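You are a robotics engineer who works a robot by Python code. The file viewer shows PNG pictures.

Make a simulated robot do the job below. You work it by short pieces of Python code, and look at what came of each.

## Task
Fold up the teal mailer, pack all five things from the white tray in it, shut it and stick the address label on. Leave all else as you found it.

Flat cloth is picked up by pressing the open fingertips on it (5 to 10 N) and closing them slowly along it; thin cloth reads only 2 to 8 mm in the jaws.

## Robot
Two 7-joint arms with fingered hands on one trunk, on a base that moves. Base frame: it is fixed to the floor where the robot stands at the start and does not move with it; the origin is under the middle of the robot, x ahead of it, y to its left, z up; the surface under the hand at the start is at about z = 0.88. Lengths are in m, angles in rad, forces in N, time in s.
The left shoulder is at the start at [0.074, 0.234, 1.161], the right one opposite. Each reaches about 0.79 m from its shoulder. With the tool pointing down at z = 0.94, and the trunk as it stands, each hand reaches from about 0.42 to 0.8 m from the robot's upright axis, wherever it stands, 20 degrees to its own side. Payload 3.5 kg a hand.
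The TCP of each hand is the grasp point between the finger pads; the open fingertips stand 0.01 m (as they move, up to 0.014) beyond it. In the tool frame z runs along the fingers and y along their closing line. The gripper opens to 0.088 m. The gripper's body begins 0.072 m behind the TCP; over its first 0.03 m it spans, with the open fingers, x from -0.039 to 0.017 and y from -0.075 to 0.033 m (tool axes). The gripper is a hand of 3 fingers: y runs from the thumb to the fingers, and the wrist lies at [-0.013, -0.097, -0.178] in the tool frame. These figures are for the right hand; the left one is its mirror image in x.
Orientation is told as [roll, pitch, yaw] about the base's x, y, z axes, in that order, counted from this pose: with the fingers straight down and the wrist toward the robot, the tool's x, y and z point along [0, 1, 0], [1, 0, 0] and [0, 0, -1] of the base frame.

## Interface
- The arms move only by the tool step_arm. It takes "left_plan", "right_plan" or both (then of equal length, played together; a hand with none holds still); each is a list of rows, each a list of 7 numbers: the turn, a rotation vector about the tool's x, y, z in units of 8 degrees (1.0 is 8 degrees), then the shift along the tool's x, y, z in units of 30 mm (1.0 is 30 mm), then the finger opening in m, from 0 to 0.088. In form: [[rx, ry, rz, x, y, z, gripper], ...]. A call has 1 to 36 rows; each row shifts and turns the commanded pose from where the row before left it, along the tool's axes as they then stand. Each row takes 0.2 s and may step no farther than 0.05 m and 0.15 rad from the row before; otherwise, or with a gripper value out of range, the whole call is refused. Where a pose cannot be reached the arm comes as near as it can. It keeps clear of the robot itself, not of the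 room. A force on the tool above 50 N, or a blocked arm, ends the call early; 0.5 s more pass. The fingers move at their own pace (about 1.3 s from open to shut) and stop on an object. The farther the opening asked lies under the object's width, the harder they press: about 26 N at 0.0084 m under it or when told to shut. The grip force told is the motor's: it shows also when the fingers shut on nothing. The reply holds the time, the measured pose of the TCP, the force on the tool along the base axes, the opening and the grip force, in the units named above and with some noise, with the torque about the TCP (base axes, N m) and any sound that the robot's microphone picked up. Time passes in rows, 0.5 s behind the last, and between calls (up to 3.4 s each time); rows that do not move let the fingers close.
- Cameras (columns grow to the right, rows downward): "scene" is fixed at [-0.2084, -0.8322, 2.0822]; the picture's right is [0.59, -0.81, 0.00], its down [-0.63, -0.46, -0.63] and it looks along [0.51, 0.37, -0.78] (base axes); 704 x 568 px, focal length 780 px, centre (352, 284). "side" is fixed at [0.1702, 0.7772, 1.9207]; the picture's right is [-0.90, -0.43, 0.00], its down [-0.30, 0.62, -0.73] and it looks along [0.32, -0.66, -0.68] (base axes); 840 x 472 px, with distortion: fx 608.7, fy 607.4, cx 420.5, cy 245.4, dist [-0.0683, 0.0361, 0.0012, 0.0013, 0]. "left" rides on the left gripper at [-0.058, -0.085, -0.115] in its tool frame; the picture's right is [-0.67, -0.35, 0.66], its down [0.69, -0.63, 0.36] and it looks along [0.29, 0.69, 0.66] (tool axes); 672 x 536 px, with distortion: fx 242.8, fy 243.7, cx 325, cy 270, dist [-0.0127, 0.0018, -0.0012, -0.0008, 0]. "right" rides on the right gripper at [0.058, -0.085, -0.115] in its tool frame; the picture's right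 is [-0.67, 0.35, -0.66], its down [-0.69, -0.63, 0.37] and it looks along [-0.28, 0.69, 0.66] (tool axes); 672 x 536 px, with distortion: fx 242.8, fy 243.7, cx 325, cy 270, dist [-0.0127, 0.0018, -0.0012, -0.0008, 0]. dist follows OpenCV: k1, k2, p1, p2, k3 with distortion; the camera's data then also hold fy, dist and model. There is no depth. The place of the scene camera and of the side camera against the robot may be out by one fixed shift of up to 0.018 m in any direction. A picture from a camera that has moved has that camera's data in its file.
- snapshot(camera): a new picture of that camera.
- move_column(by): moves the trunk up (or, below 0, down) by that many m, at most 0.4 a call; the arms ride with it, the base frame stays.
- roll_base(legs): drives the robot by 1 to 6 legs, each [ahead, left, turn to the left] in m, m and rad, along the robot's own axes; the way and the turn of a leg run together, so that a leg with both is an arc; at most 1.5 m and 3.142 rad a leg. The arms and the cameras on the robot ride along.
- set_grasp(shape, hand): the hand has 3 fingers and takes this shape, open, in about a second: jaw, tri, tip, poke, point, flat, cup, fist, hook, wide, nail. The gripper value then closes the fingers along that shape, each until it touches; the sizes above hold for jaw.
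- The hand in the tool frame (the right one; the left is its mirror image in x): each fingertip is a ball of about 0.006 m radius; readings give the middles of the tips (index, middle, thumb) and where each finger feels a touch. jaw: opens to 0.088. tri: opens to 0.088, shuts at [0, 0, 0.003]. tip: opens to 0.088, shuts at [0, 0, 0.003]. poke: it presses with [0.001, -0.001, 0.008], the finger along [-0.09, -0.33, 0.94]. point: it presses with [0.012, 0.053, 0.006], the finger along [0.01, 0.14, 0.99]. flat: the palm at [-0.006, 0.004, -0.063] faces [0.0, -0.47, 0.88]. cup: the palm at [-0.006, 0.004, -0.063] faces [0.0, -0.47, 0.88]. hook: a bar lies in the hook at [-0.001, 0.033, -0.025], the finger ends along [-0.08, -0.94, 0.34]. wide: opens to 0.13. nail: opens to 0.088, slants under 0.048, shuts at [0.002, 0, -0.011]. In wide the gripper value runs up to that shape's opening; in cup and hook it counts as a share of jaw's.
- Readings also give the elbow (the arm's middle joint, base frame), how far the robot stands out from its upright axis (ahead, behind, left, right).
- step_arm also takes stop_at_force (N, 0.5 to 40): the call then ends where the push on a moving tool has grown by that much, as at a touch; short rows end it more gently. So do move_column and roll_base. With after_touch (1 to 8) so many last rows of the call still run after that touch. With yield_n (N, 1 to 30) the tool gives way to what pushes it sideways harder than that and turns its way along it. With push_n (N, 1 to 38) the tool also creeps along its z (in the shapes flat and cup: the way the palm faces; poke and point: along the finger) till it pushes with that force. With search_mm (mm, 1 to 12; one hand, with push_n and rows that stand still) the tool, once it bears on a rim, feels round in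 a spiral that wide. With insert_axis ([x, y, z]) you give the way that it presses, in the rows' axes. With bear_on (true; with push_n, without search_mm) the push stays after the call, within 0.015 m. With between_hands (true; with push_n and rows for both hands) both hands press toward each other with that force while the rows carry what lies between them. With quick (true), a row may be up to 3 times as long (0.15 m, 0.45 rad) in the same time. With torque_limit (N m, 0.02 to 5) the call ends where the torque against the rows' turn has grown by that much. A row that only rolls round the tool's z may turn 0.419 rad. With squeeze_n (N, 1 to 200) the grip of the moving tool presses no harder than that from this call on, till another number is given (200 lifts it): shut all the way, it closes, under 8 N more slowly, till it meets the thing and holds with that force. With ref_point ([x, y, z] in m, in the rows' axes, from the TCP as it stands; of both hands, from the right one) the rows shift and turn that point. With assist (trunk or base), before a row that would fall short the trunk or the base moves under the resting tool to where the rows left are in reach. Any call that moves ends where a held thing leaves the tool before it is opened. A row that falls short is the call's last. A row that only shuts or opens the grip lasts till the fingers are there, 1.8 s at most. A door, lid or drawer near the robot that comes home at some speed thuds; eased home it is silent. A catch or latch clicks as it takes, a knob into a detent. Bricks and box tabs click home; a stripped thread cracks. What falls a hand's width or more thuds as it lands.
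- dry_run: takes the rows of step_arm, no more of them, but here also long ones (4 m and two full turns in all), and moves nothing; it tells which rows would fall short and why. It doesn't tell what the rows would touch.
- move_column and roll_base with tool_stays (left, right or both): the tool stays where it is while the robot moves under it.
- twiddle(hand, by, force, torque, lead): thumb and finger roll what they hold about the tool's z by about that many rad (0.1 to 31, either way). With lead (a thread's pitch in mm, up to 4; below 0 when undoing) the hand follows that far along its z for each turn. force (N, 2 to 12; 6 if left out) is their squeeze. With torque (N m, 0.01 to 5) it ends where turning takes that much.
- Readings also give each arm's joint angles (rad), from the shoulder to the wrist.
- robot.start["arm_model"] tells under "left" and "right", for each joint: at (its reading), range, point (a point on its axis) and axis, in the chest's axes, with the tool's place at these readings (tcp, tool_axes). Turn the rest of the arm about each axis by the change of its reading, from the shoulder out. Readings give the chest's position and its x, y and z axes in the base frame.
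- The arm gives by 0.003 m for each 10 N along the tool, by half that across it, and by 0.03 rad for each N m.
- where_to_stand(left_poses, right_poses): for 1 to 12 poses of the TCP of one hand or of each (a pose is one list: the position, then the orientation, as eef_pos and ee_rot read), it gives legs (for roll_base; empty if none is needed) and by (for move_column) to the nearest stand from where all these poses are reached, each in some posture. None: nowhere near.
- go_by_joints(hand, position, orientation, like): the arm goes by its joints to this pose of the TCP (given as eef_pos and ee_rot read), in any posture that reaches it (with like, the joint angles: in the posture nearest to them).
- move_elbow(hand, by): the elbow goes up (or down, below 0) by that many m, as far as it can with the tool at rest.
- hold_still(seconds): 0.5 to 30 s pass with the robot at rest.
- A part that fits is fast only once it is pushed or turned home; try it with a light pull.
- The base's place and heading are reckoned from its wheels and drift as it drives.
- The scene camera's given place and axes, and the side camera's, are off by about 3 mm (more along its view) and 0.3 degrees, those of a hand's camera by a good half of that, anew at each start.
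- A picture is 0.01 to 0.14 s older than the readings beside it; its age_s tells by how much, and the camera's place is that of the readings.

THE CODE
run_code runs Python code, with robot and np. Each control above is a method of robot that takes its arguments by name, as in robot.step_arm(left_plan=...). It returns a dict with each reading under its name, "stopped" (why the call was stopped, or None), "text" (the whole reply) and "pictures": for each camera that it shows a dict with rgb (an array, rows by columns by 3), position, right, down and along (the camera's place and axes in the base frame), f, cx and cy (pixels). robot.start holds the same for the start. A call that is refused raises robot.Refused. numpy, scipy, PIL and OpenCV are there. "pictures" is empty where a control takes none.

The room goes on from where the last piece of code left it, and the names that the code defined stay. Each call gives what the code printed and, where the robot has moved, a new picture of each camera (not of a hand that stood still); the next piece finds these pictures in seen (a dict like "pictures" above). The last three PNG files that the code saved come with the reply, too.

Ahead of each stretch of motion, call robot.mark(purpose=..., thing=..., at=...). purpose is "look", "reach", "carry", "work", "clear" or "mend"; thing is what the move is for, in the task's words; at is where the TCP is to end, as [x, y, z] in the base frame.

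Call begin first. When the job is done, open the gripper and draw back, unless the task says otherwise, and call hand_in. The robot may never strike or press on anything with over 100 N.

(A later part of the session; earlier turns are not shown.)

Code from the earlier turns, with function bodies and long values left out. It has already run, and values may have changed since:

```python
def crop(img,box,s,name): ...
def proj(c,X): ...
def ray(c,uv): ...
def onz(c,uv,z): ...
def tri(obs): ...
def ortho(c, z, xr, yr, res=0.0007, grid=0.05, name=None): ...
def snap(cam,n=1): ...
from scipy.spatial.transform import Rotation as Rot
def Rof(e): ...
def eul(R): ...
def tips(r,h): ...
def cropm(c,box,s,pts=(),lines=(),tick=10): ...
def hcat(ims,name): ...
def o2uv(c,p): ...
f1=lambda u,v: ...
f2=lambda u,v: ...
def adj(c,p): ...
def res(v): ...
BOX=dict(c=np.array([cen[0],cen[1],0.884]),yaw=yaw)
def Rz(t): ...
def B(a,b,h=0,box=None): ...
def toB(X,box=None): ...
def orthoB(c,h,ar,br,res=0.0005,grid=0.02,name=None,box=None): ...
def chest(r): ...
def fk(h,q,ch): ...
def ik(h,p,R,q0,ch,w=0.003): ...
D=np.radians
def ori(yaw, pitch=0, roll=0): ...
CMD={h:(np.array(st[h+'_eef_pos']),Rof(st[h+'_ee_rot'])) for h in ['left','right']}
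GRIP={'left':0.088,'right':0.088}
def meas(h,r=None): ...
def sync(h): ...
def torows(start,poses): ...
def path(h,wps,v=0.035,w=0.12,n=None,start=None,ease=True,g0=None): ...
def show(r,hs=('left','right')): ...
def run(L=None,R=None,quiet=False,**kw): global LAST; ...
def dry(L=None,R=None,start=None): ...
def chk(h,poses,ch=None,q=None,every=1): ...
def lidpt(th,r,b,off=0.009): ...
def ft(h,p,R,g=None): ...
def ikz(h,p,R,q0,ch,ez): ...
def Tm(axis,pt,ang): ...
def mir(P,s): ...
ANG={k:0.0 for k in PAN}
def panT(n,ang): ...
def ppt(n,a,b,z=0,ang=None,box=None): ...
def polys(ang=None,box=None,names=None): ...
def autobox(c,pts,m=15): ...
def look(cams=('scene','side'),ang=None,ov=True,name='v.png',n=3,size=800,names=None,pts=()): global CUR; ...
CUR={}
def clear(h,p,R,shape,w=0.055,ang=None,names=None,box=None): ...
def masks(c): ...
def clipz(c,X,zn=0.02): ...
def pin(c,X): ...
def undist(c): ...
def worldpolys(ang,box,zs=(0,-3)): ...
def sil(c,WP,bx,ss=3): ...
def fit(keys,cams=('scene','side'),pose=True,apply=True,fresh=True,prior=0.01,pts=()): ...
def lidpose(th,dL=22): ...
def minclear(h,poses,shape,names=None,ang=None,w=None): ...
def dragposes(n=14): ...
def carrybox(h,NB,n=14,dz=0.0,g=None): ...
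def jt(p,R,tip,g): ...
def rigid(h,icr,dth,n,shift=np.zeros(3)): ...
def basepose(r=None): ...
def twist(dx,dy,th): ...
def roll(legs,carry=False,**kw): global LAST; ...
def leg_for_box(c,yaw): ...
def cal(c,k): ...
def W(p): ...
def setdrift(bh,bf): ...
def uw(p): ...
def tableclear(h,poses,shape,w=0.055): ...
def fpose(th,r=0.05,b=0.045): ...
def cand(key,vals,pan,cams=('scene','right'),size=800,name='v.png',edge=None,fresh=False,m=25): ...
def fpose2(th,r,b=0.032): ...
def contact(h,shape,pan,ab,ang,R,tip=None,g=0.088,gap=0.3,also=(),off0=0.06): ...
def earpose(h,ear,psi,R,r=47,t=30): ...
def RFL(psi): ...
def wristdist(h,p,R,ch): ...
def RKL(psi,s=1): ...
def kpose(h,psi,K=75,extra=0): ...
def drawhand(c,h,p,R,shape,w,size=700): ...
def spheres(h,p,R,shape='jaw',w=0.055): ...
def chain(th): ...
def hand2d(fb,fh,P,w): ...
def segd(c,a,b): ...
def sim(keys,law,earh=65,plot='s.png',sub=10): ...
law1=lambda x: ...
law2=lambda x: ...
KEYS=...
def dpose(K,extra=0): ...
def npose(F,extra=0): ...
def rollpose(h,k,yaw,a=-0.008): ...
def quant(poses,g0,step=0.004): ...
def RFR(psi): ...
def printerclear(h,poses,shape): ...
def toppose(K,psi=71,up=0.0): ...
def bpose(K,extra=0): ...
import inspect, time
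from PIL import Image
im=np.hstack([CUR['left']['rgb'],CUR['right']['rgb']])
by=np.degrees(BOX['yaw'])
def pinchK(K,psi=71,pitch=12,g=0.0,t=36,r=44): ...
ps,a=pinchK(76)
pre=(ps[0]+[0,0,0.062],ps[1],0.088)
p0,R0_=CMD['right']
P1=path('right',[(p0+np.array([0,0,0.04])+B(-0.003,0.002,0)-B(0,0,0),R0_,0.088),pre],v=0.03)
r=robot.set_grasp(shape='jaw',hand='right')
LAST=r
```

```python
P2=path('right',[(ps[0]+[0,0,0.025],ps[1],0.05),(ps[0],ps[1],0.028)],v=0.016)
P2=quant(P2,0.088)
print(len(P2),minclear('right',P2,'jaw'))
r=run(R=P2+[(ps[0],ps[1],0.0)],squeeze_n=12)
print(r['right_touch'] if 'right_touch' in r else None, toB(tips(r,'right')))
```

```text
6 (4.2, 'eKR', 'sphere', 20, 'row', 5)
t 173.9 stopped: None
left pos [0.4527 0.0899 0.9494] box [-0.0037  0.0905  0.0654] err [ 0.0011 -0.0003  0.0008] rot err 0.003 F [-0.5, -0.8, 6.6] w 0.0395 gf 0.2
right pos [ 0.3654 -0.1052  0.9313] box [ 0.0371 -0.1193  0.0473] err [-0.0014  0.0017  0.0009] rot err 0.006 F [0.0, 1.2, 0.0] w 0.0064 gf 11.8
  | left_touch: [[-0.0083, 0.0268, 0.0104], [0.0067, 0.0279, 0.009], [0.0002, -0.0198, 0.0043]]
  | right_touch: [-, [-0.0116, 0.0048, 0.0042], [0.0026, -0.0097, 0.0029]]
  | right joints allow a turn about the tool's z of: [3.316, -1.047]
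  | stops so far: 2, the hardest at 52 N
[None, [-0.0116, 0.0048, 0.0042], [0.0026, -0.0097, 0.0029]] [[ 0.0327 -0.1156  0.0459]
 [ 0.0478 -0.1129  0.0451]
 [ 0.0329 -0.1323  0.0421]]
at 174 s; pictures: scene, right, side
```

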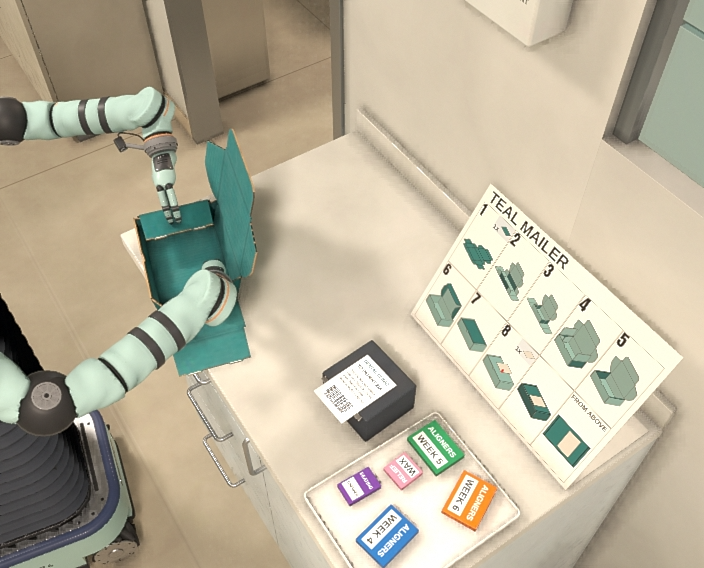

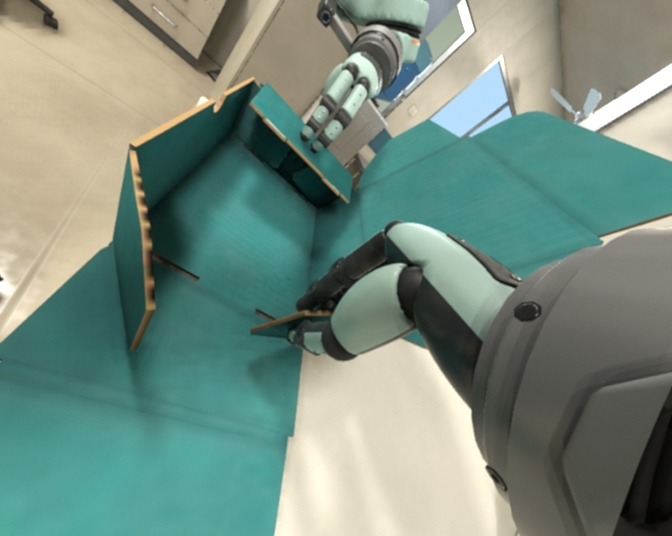

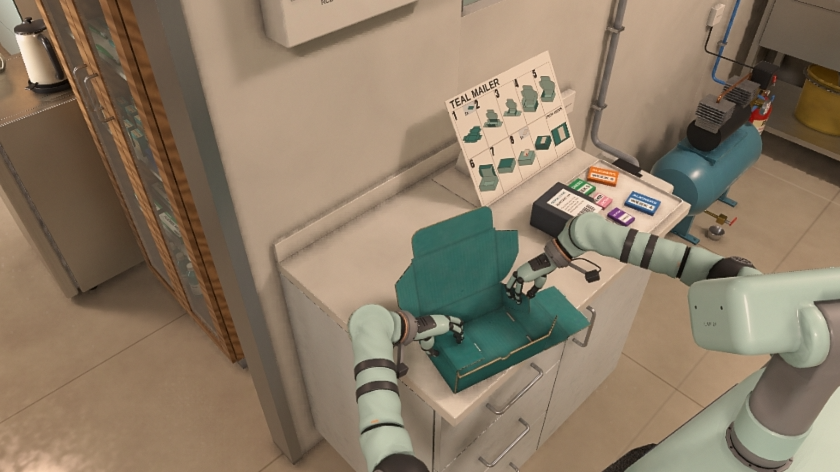

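```python
def aboutK(h,dK,n):
    p,R=CMD[h]; o=B(0.071,0,0); ax=B(0,-1,0)-B(0,0,0); s=np.ones(n); s[0]=s[-1]=.4; s[1]=s[-2]=.8; out=[]
    for t in np.cumsum(s)/s.sum():
        Q=Rot.from_rotvec(ax*D(dK)*t).as_matrix(); out.append((o+Q@(p-o),Q@R,GRIP[h]))
    return out
P3=aboutK('right',13,6); print(toB(P3[-1][0])); chk('right',P3,every=5)
robot.mark(purpose='work',thing='teal mailer, back wall',at=[float(x) for x in P3[-1][0]])
r=run(R=P3)
ANG['K']=89
cand('K',[80,85,90],['lid','tuck'],cams=('scene','right'),size=700,fresh=True)
```

```text
[ 0.0296 -0.1199  0.0381]
0 err 0.000 0.00 [ 0.87  0.79 -0.76  1.25  2.09 -1.11 -0.71] elbow [-0.012 -0.155  1.107]
5 err 0.000 0.00 [ 0.74  0.84 -0.71  1.45  1.89 -0.9  -0.81] elbow [-0.048 -0.156  1.089]
t 175.7 stopped: None
left pos [0.4529 0.0914 0.9476] box [-0.0044  0.0918  0.0636] err [ 0.0013  0.0012 -0.001 ] rot err 0.005 F [0.1, -0.2, 2.3] w 0.038 gf 0.8
right pos [ 0.3564 -0.1005  0.9227] box [ 0.027  -0.1207  0.0387] err [-0.0025  0.0009  0.0006] rot err 0.008 F [-1.6, 2.5, 1.7] w 0.0045 gf 12.4
  | left_touch: [[-0.0061, 0.0229, 0.0083], [0.0073, 0.0257, 0.0109], [-0.0003, -0.0196, 0.0054]]
  | right_touch: [[0.0029, -0.0043, -0.0002], [-0.0103, 0.004, 0.0039], [0.0011, -0.0062, 0.0018]]
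  | right joints allow a turn about the tool's z of: [2.618, -3.665]
  | stops so far: 2, the hardest at 52 N
at 176 s; pictures: scene, right, side, v.png
```

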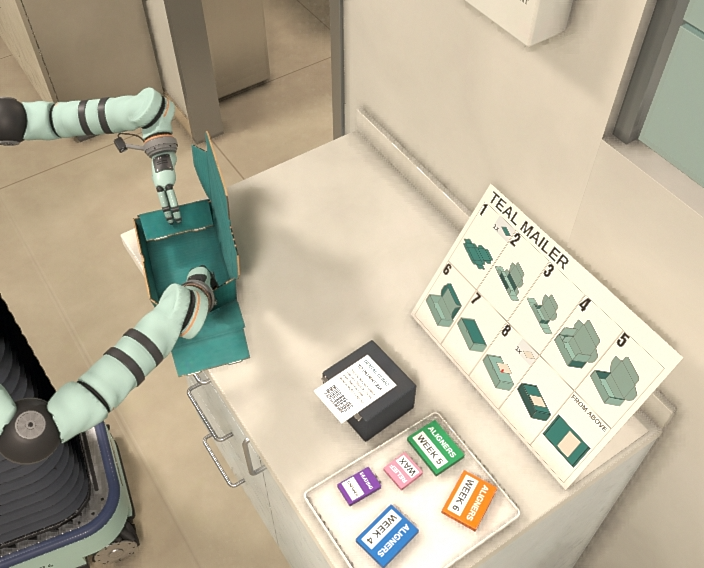

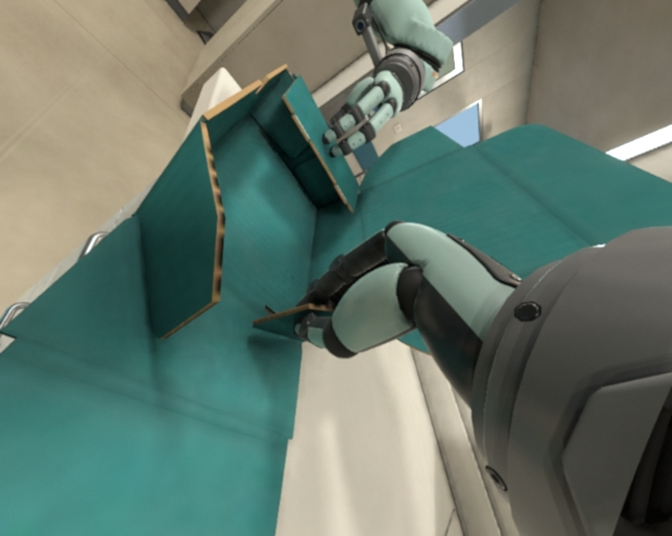

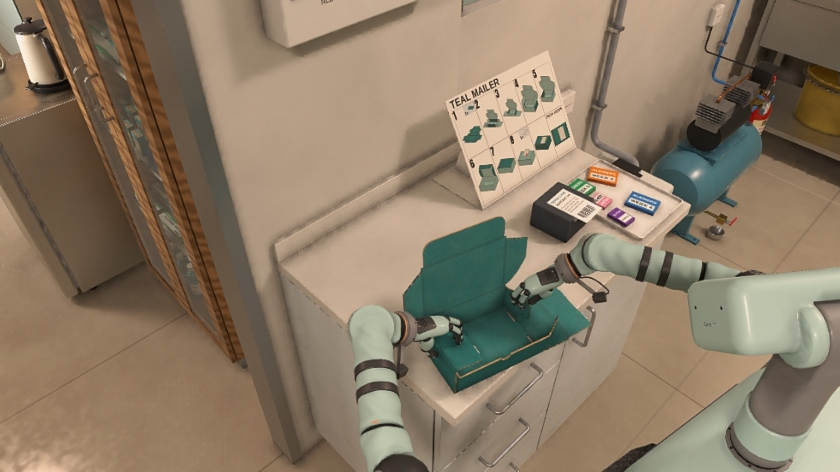

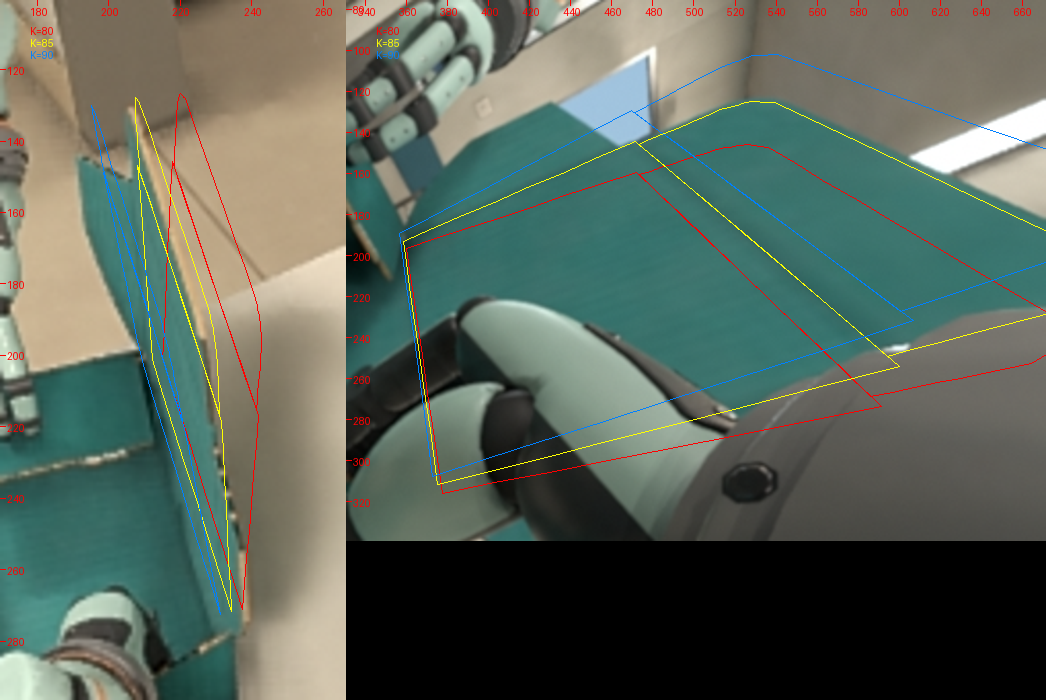

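```python
ANG['K']=85.5
fit(['K','F'],cams=('scene','side'),apply=False)
print(toB(tips(LAST,'left')).round(4))
for k in KEYS[8:]:
    p,R,g=rollpose('left',k,90,a=-0.004)
    print(k,toB(p).round(4),'thumb',toB(p+R@np.array([0,-g/2-0.006,0.002])).round(4),{n:v for n,v in clear('left',p,R,'jaw',g).items() if v[0]<25 and n in('oL','sL','K','lid','dL','F','base')})
look(('scene','side'),names=['iL','oL','K','F'])
```

```text
box [0.4041 0.0115 0.884 ] -35.95 {'K': (np.float64(87.3), np.float64(0.3)), 'F': (np.float64(84.6), np.float64(1.8))}
[[-0.0097  0.0679  0.0693]
 [ 0.0043  0.0653  0.0696]
 [-0.0043  0.1149  0.0518]]
(65, 64, 28, 45) [-0.006   0.0916  0.0533] thumb [-0.006   0.1158  0.0381] {'oL': (-1.2, 28), 'sL': (10.1, 27)}
(68, 45, 16, 38) [-0.006   0.0929  0.041 ] thumb [-0.006   0.1163  0.0322] {'oL': (-0.7, 28), 'sL': (9.1, 26), 'dL': (22.0, 0)}
(78, 32, 6, 26) [-0.006   0.0972  0.033 ] thumb [-0.006   0.1159  0.029 ] {'base': (22.9, 28), 'oL': (-1.1, 28), 'sL': (6.7, 26), 'dL': (16.6, 0)}
(88, 28, 0, 16) [-0.006  0.102  0.031] thumb [-0.006  0.116  0.029] {'base': (22.0, 12), 'oL': (-1.0, 28), 'sL': (5.4, 26), 'dL': (15.2, 0)}
(93.5, 28, 0, 11) [-0.006  0.105  0.031] thumb [-0.006   0.1165  0.029 ] {'base': (22.0, 12), 'oL': (-0.5, 28), 'sL': (6.6, 26), 'dL': (15.8, 0)}
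at 176 s; pictures: v.png
```

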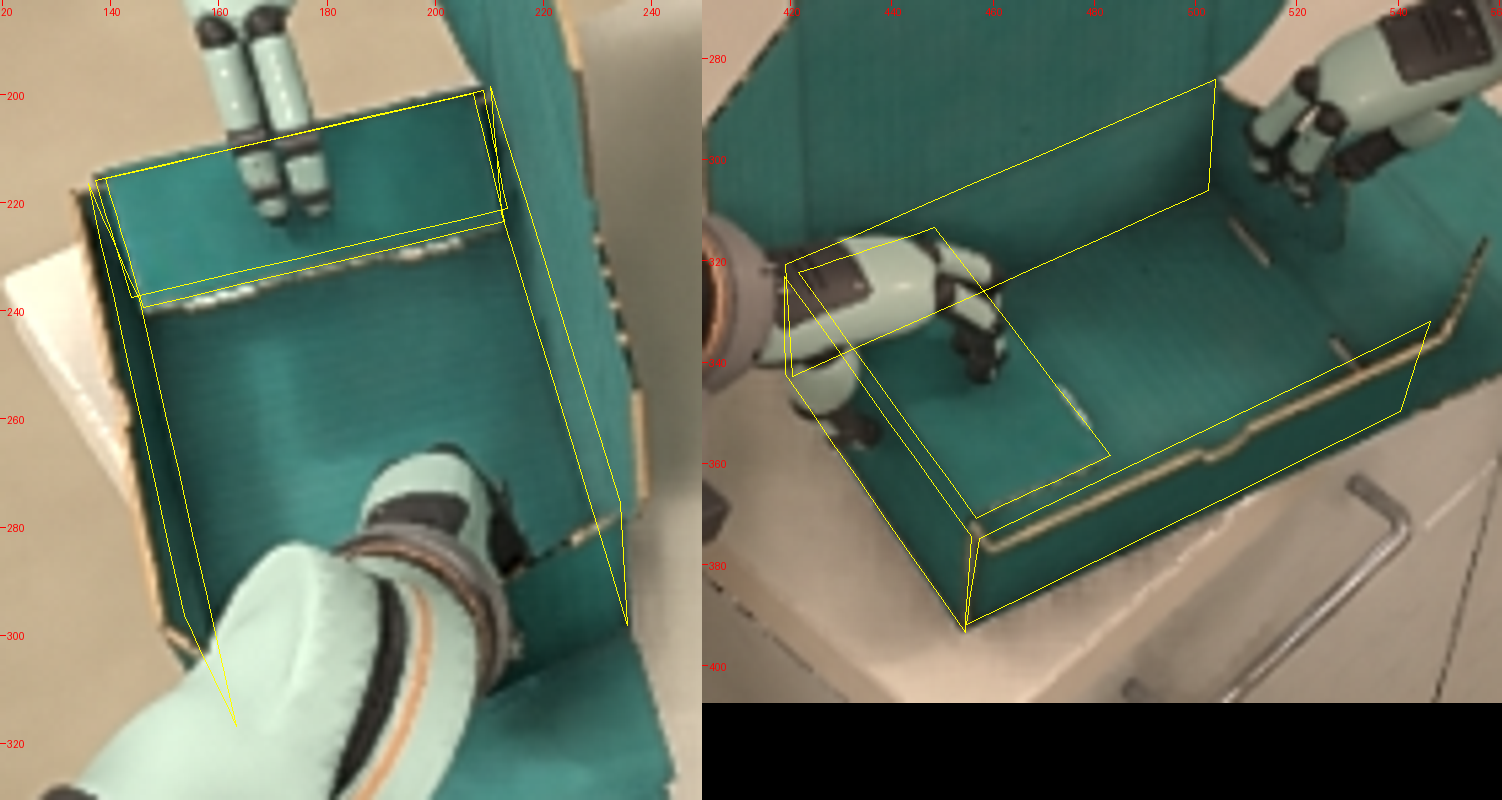

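```python
def rp(h,k,yaw=90,a=-0.004):
    p,R,g=rollpose(h,k,yaw,a=a); return (p,R,g)
robot.mark(purpose='work',thing='teal mailer, left inner wall',at=[float(x) for x in rp('left',KEYS[-1])[0]])
WL=[rp('left',(66,58,18,39)),rp('left',(69,45,14,37)),rp('left',(78,33,6,27))]
PL=quant(path('left',WL,v=0.006,w=0.06),GRIP['left'])
print(len(PL),[round(p[2],3) for p in PL]); chk('left',PL,every=20)
r=run(L=PL,stop_at_force=20)
print(toB(tips(r,'left')).round(4))
```

```text
9 [0.039, 0.039, 0.039, 0.039, 0.039, 0.035, 0.035, 0.028, 0.028]
0 err 0.000 0.00 [ 0.91  0.36 -0.44  1.04  2.07 -1.62 -0.8 ] elbow [0.369 0.432 1.068]
8 err 0.000 0.00 [ 0.96  0.36 -0.56  1.04  1.91 -1.62 -0.69] elbow [0.373 0.423 1.077]
t 177.2 stopped: stopped in row 5 (left hand): the held thing left the tool; the commanded pose is now the measured one
left pos [0.4522 0.0929 0.934 ] box [-0.0058  0.0927  0.05  ] err [0. 0. 0.] rot err 0.0 F [-0.2, -0.7, 2.8] w 0.0384 gf 0.0
right pos [ 0.3597 -0.0994  0.9229] box [ 0.0291 -0.1179  0.0389] err [0.0008 0.002  0.0008] rot err 0.008 F [0.5, 2.2, 1.2] w 0.0045 gf 11.8
  | left_touch: [[-0.0049, 0.0216, 0.0075], [0.0109, 0.0236, 0.0084], -]
  | right_touch: [[0.0032, -0.0036, -0.0001], [-0.011, 0.0038, 0.0042], [0.0006, -0.006, 0.0019]]
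  | left joints allow a turn about the tool's z of: [0.524, -2.967]
  | stops so far: 2, the hardest at 52 N
  | stopped in row 5 (left hand): the held thing left the tool; the commanded pose is now the measured one
[[-0.0107  0.0667  0.0551]
 [ 0.0033  0.0673  0.0538]
 [-0.006   0.1162  0.0393]]
at 177 s; pictures: scene, left, side
```

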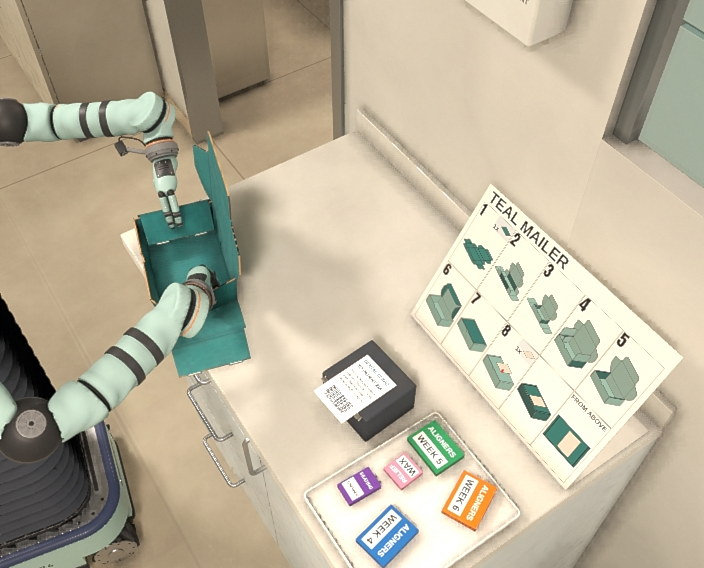

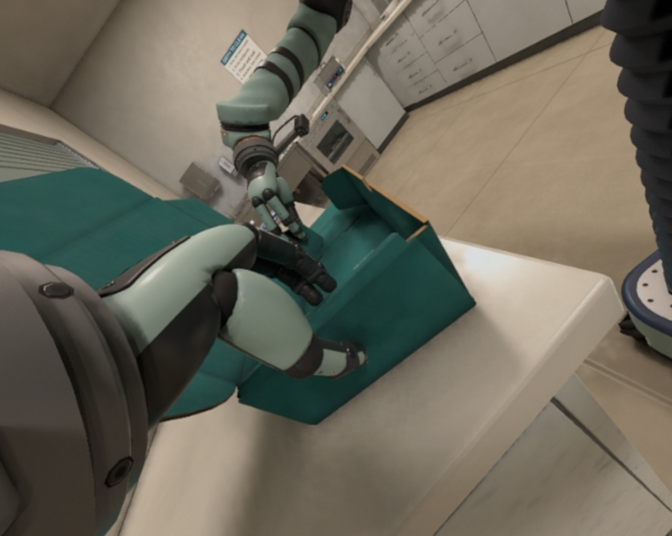

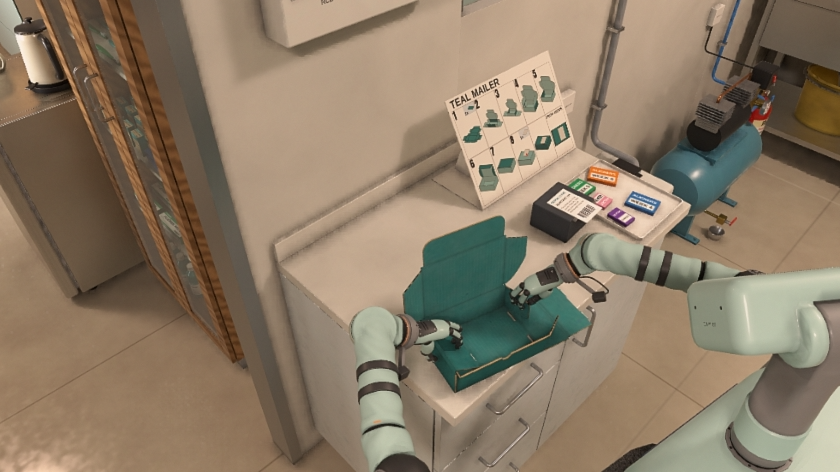

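```python
GRIP['left']=0.0384
WL=[rp('left',(69,45,14,37)),rp('left',(78,33,6,27)),rp('left',(87,29,2,17))]
PL=quant(path('left',WL,v=0.005,w=0.05),GRIP['left'])
print(len(PL),[round(p[2],3) for p in PL])
r=run(L=PL,stop_at_force=20,squeeze_n=20)
print(toB(tips(r,'left')).round(4))
```

```text
8 [0.038, 0.038, 0.038, 0.032, 0.032, 0.024, 0.019, 0.019]
t 179.4 stopped: None
left pos [0.455  0.0967 0.9207] box [-0.0057  0.0974  0.0367] err [-0.0022 -0.0036  0.0052] rot err 0.007 F [-4.4, -4.4, 9.7] w 0.0308 gf 5.1
right pos [ 0.3577 -0.1003  0.9229] box [ 0.0279 -0.1198  0.0389] err [-0.0012  0.0011  0.0008] rot err 0.01 F [0.9, 2.4, 0.0] w 0.0044 gf 12.2
  | left_touch: [[-0.0049, 0.0191, 0.0053], [0.0107, 0.0213, 0.0073], -]
  | right_touch: [[0.0023, -0.0041, 0.0013], [-0.0113, 0.0036, 0.0039], [0.0015, -0.0075, 0.0024]]
  | left joints allow a turn about the tool's z of: [0.524, -2.793]
  | stops so far: 2, the hardest at 52 N
[[-0.0108  0.0743  0.0329]
 [ 0.0047  0.0732  0.0341]
 [-0.0061  0.114   0.0351]]
at 179 s; pictures: scene, left, side
```

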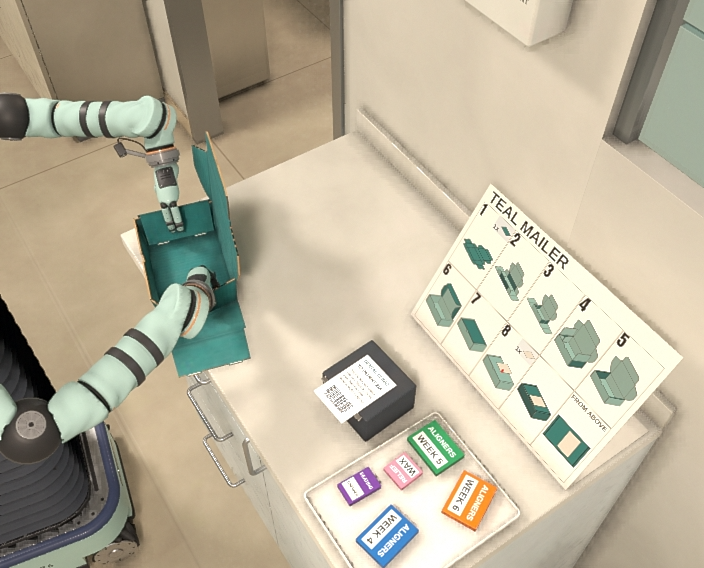

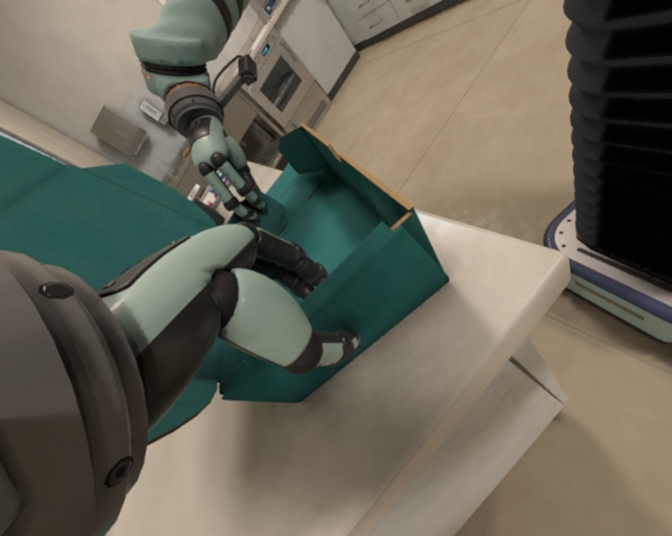

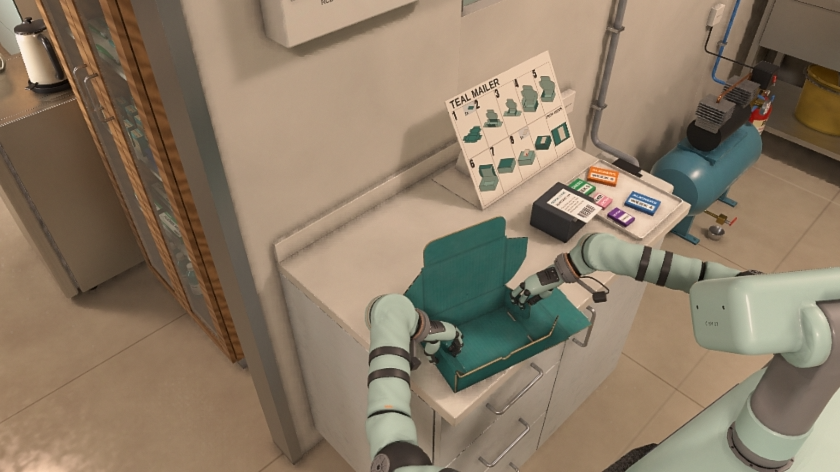

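```python
for k in ('scene','side','left','right'): CUR[k]=cal(snap(k,4),k)
a=dict(ANG); a.update(oL=92,sL=75,iL=70,K=88,F=86)
L=polys(a,names=['iL','sL','oL'])
ims=[]
for k,s in (('right',None),('scene',None)):
    c=CUR[k]; bx=autobox(c,L,25); s=760/max(bx[2]-bx[0],bx[3]-bx[1]); ims.append(cropm(c,bx,s,tick=20))
hcat(ims,'a.png')
ims=[]
for k,s in (('left',None),('side',None)):
    c=CUR[k]; bx=autobox(c,L,25); s=760/max(bx[2]-bx[0],bx[3]-bx[1]); ims.append(cropm(c,bx,s,tick=20))
hcat(ims,'b.png')
ims=[]
for k in ('right','left'):
    c=CUR[k]; bx=autobox(c,L,25); s=760/max(bx[2]-bx[0],bx[3]-bx[1]); ims.append(cropm(c,bx,s,lines=L,tick=20))
hcat(ims,'c.png')
```

```text
at 179 s; pictures: a.png, b.png, c.png
```

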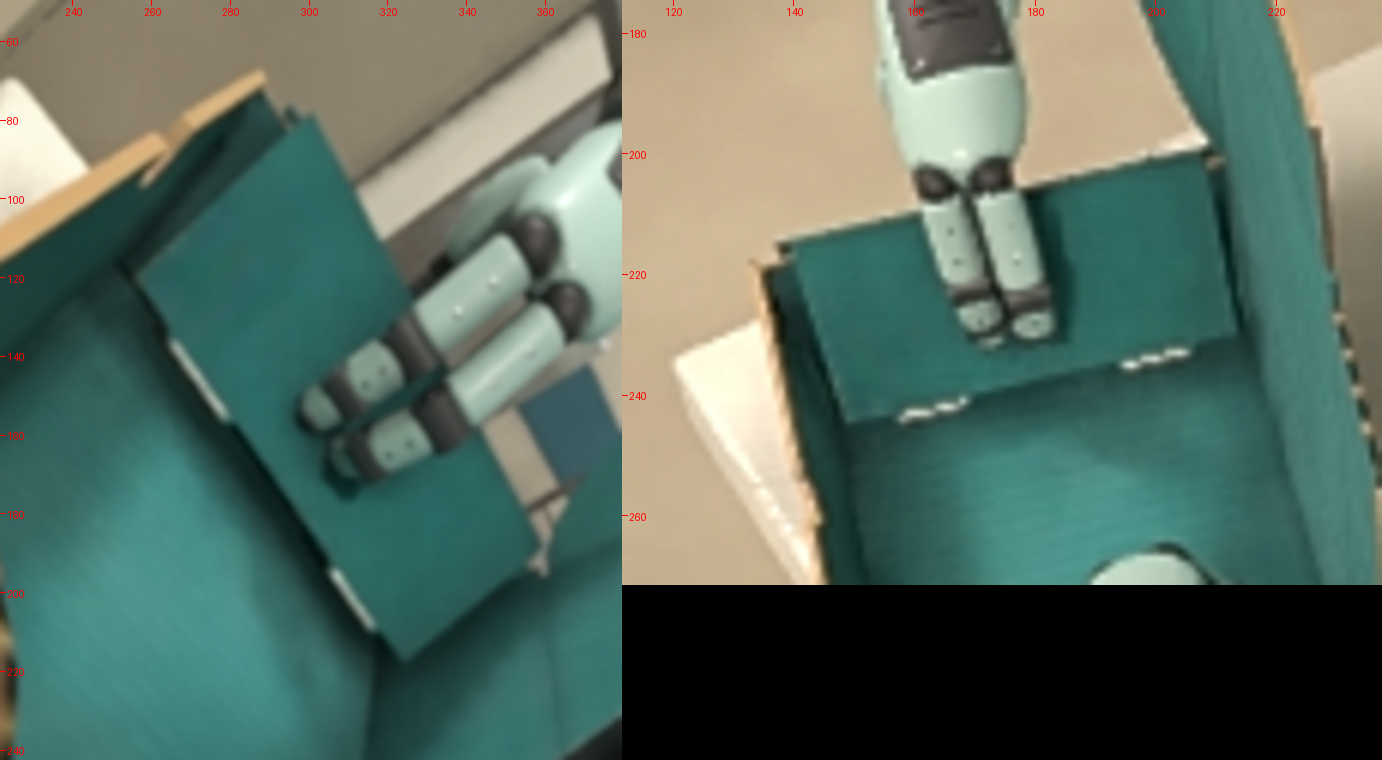

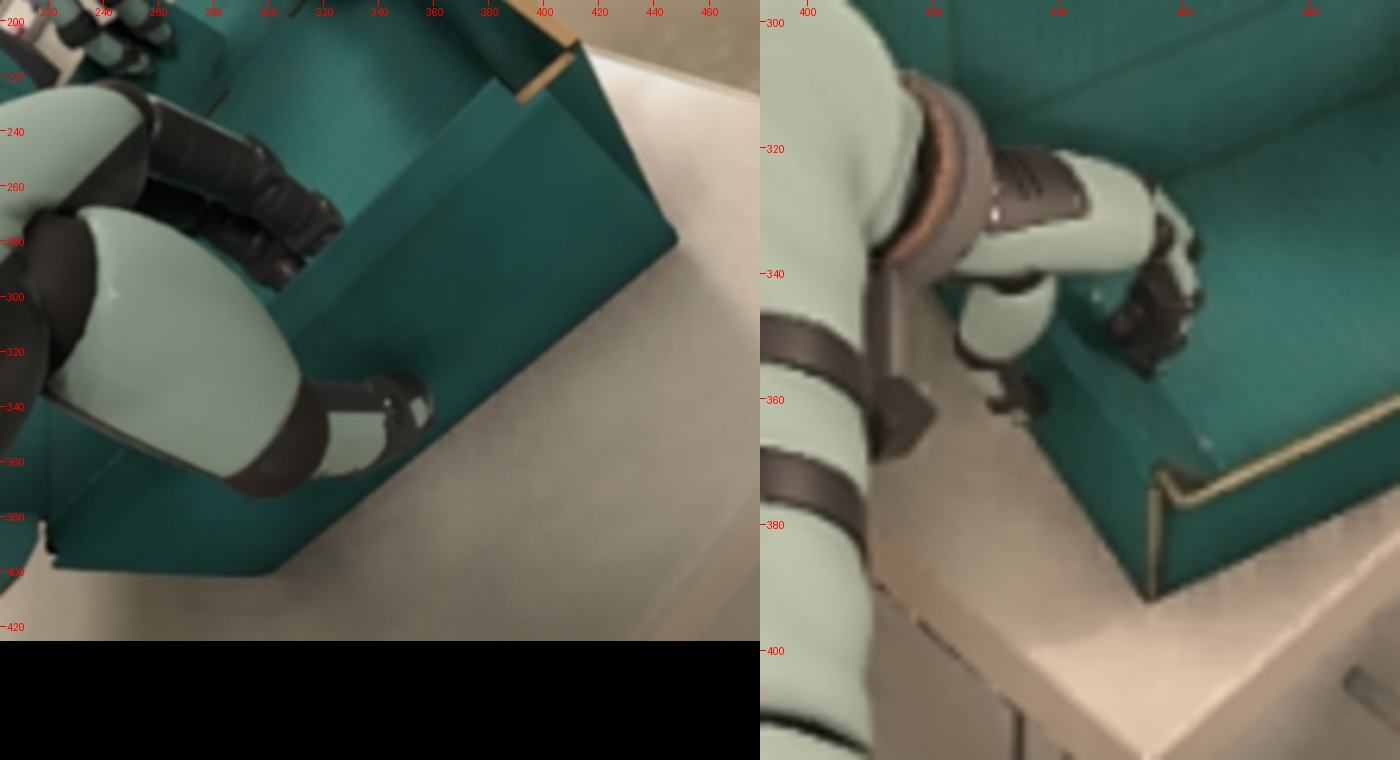

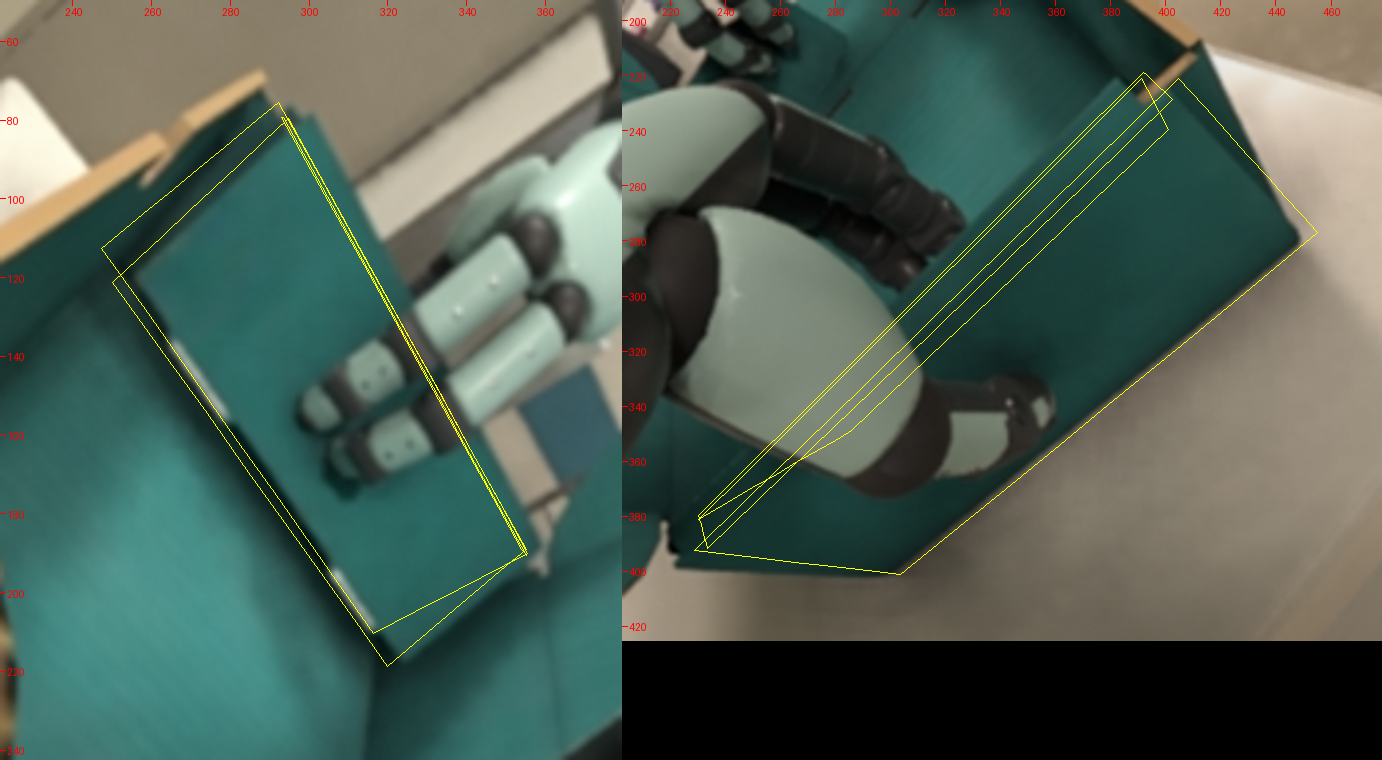

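```python
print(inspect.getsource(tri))
def tb(*obs):
    v=tri(*obs) if False else None
def tri2(obs):
    A=np.zeros((3,3)); b=np.zeros(3)
    for k,uv in obs:
        c=CUR[k]; d=ray(c,uv); d=d/np.linalg.norm(d); M=np.eye(3)-np.outer(d,d); w=(c['f']/np.linalg.norm(BOX['c']-c['position']))**2; A+=w*M; b+=w*M@c['position']
    p=np.linalg.solve(A,b); return p,[np.round(proj(CUR[k],p)-np.array(uv),1) for k,uv in obs]
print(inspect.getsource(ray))
for nm,obs in dict(bf=[('right',(256.3,119.5)),('scene',(148.8,244.7))],bb=[('right',(324.5,217.5)),('scene',(213.4,229.7))],tf=[('right',(301.1,78.8)),('left',(382.5,221.5))],tb=[('right',(358.8,189.8)),('scene',(207.7,201))],
   Ftop=[('right',(288,69)),('left',(413,208)),('side',(459,376))],oLbf=[('left',(448.5,279)),('side',(454.5,392))],
   tab1=[('right',(272.7,146)),('scene',(163.2,242.6))],tab2=[('right',(311.3,202)),('scene',(199.8,234))]).items():
    p,e=tri2(obs); print(nm,(toB(p)*1000).round(1),e)
```

```text
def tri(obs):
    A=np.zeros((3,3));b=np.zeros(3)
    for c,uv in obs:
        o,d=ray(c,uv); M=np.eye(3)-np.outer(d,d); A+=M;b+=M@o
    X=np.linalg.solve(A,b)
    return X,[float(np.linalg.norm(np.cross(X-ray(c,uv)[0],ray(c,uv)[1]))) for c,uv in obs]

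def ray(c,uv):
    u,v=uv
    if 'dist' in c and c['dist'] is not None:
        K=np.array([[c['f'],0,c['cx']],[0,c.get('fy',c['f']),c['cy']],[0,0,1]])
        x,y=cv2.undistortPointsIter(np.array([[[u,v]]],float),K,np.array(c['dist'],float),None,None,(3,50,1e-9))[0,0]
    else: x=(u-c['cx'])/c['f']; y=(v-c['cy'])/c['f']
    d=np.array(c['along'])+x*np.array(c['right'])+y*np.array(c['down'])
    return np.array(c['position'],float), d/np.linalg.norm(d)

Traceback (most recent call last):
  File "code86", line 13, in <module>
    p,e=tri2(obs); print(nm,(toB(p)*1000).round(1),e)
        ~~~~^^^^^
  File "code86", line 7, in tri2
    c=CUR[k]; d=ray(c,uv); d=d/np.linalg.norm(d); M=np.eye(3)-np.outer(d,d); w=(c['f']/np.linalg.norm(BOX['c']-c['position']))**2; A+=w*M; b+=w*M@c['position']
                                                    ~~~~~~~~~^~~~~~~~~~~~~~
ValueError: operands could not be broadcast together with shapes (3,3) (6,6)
at 179 s; pictures: none, as the robot has not moved
```

```python
def tri2(obs):
    A=np.zeros((3,3)); b=np.zeros(3)
    for k,uv in obs:
        c=CUR[k]; o,d=ray(c,uv); M=np.eye(3)-np.outer(d,d); w=(c['f']/np.linalg.norm(BOX['c']-o))**2; A+=w*M; b+=w*M@o
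    p=np.linalg.solve(A,b); return p,[np.round(proj(CUR[k],p)-np.array(uv),1) for k,uv in obs]
for nm,obs in dict(bf=[('right',(256.3,119.5)),('scene',(148.8,244.7))],bb=[('right',(324.5,217.5)),('scene',(213.4,229.7))],tf=[('right',(301.1,78.8)),('left',(382.5,221.5))],tb=[('right',(358.8,189.8)),('scene',(207.7,201))],
   Ftop=[('right',(288,69)),('left',(413,208)),('side',(459,376))],oLbf=[('left',(448.5,279)),('side',(454.5,392))],
   tab1=[('right',(272.7,146)),('scene',(163.2,242.6))],tab2=[('right',(311.3,202)),('scene',(199.8,234))]).items():
    p,e=tri2(obs); print(nm,(toB(p)*1000).round(1),e)
```

```text
bf [-63.6  66.4  17.2] [array([-0.2, -0.3]), array([ 0.6, -0. ])]
bb [66.2 64.2 17.9] [array([ 0. , -0.1]), array([0.3, 0.2])]
tf [-65.1 101.7  69.1] [array([0. , 0.1]), array([ 0.1, -0.1])]
tb [69.4 96.2 68. ] [array([-0. , -0.3]), array([0.6, 0.3])]
Ftop [-78.4 102.7  62.3] [array([ 0.1, -0.1]), array([0.1, 0.4]), array([0.4, 0.1])]
oLbf [-68.6 104.6  -2.8] [array([0.1, 0. ]), array([ 0.1, -0.1])]
tab1 [-36.1  63.8  16.2] [array([-0.1, -0.1]), array([0.3, 0. ])]
tab2 [38.3 62.8 15.9] [array([-0. , -0.3]), array([0.6, 0.3])]
at 179 s; pictures: none, as the robot has not moved
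```

```python
p,R=CMD['left']
r=run(L=[(p,R,0.0)],squeeze_n=20)
print(toB(tips(r,'left')).round(4))
def lookL(name='a.png',cams=('right','scene')):
    a=dict(ANG); a.update(oL=90,sL=90,iL=90); L=polys(a,names=['iL','sL','oL']); ims=[]
    for k in cams:
        c=CUR[k]=cal(snap(k,3),k); bx=autobox(c,L,30); s=700/max(bx[2]-bx[0],bx[3]-bx[1]); ims.append(cropm(c,bx,s,tick=20))
    hcat(ims,name)
lookL()
```

```text
t 179.7 stopped: None
left pos [0.4552 0.0969 0.9207] box [-0.0057  0.0977  0.0367] err [-0.002  -0.0034  0.0052] rot err 0.007 F [-4.8, -4.8, 8.5] w 0.0312 gf 4.5
right pos [ 0.3578 -0.1001  0.9229] box [ 0.0279 -0.1195  0.0389] err [-0.0011  0.0013  0.0008] rot err 0.01 F [2.0, 2.3, 1.0] w 0.0044 gf 11.8
  | left_mean force: [-4.23, -4.24, 9.36]
  | left_touch: [[-0.0054, 0.0201, 0.0051], [0.0107, 0.0218, 0.0068], -]
  | right_mean force: [1.64, 2.62, 0.86]
  | right_touch: [[0.0021, -0.0044, 0.0017], [-0.0114, 0.0041, 0.0038], [0.0003, -0.0074, 0.002]]
  | left joints allow a turn about the tool's z of: [0.524, -2.793]
  | stops so far: 2, the hardest at 52 N
[[-0.0109  0.0747  0.0352]
 [ 0.0047  0.0734  0.0341]
 [-0.0067  0.1136  0.0346]]
at 180 s; pictures: scene, side, a.png
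```

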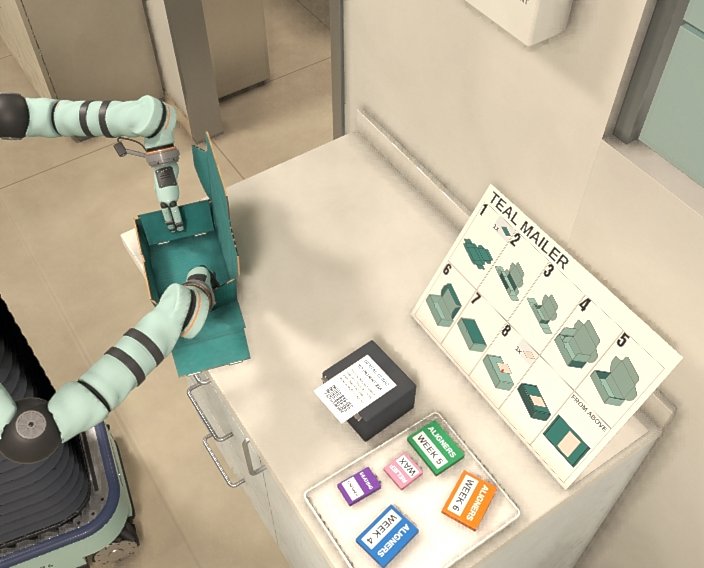

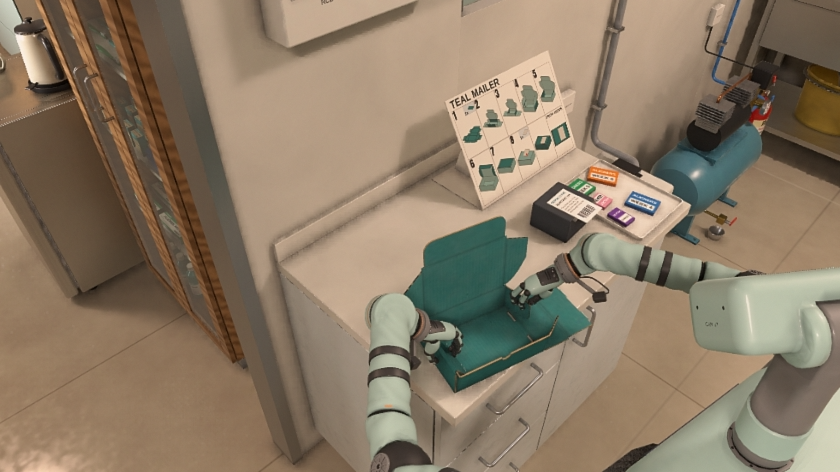

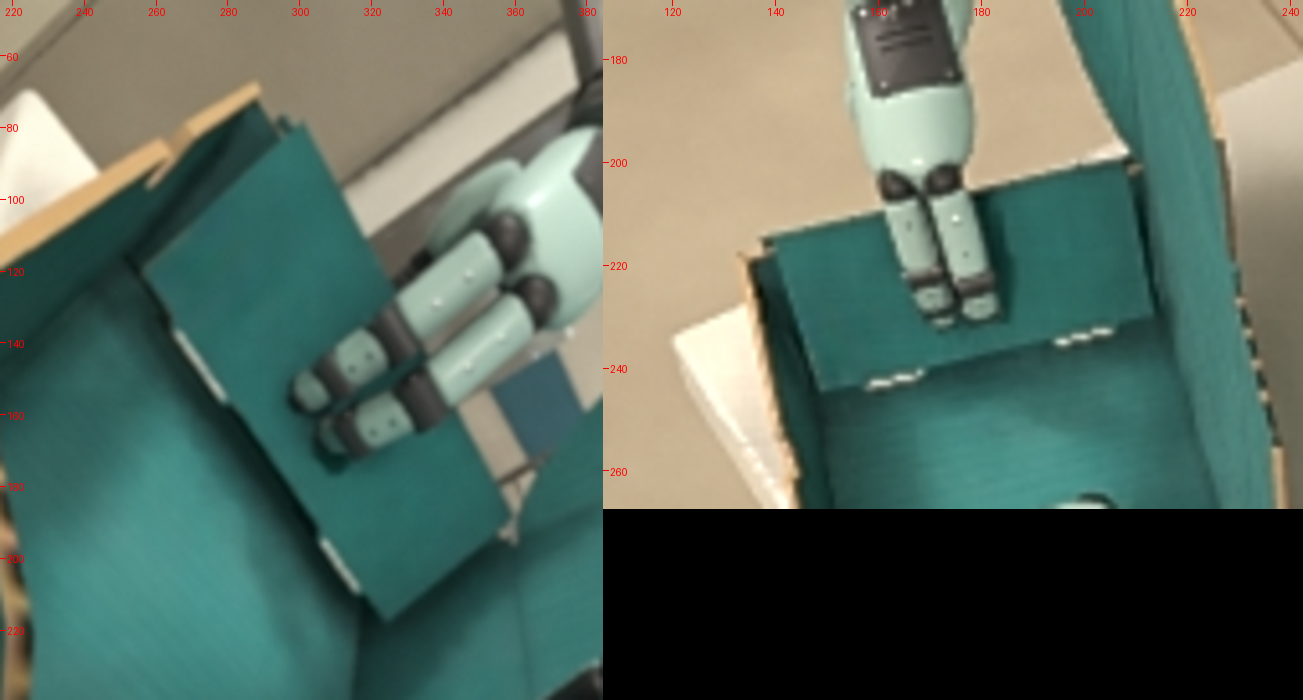

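```python
Q=Rz(BOX['yaw']).T
print(Q@np.array(LAST['left_mean force']),Q@np.array(LAST['left_torque']),Q@np.array(LAST['right_mean force']),Q@np.array(LAST['right_torque']))
for k in ('scene','side','left','right'): CUR[k]=cal(snap(k,6),k)
def bright(c,g=1.8):
    c=dict(c); c['rgb']=(255*(c['rgb']/255.)**(1/g)).astype(np.uint8); return c
hcat([cropm(bright(CUR['left']),(360,190,460,290),7,tick=10),cropm(bright(CUR['right']),(235,55,335,155),7,tick=10)],'a.png')
hcat([cropm(bright(CUR['left']),(195,330,295,420),7,tick=10),cropm(bright(CUR['right']),(300,150,400,250),7,tick=10)],'b.png')
```

```text
[-1.0234 -5.9011  9.36  ] [-0.2154 -0.0413 -0.03  ] [-0.1644  3.0866  0.86  ] [-0.1196  0.0137  0.16  ]
at 180 s; pictures: a.png, b.png
```

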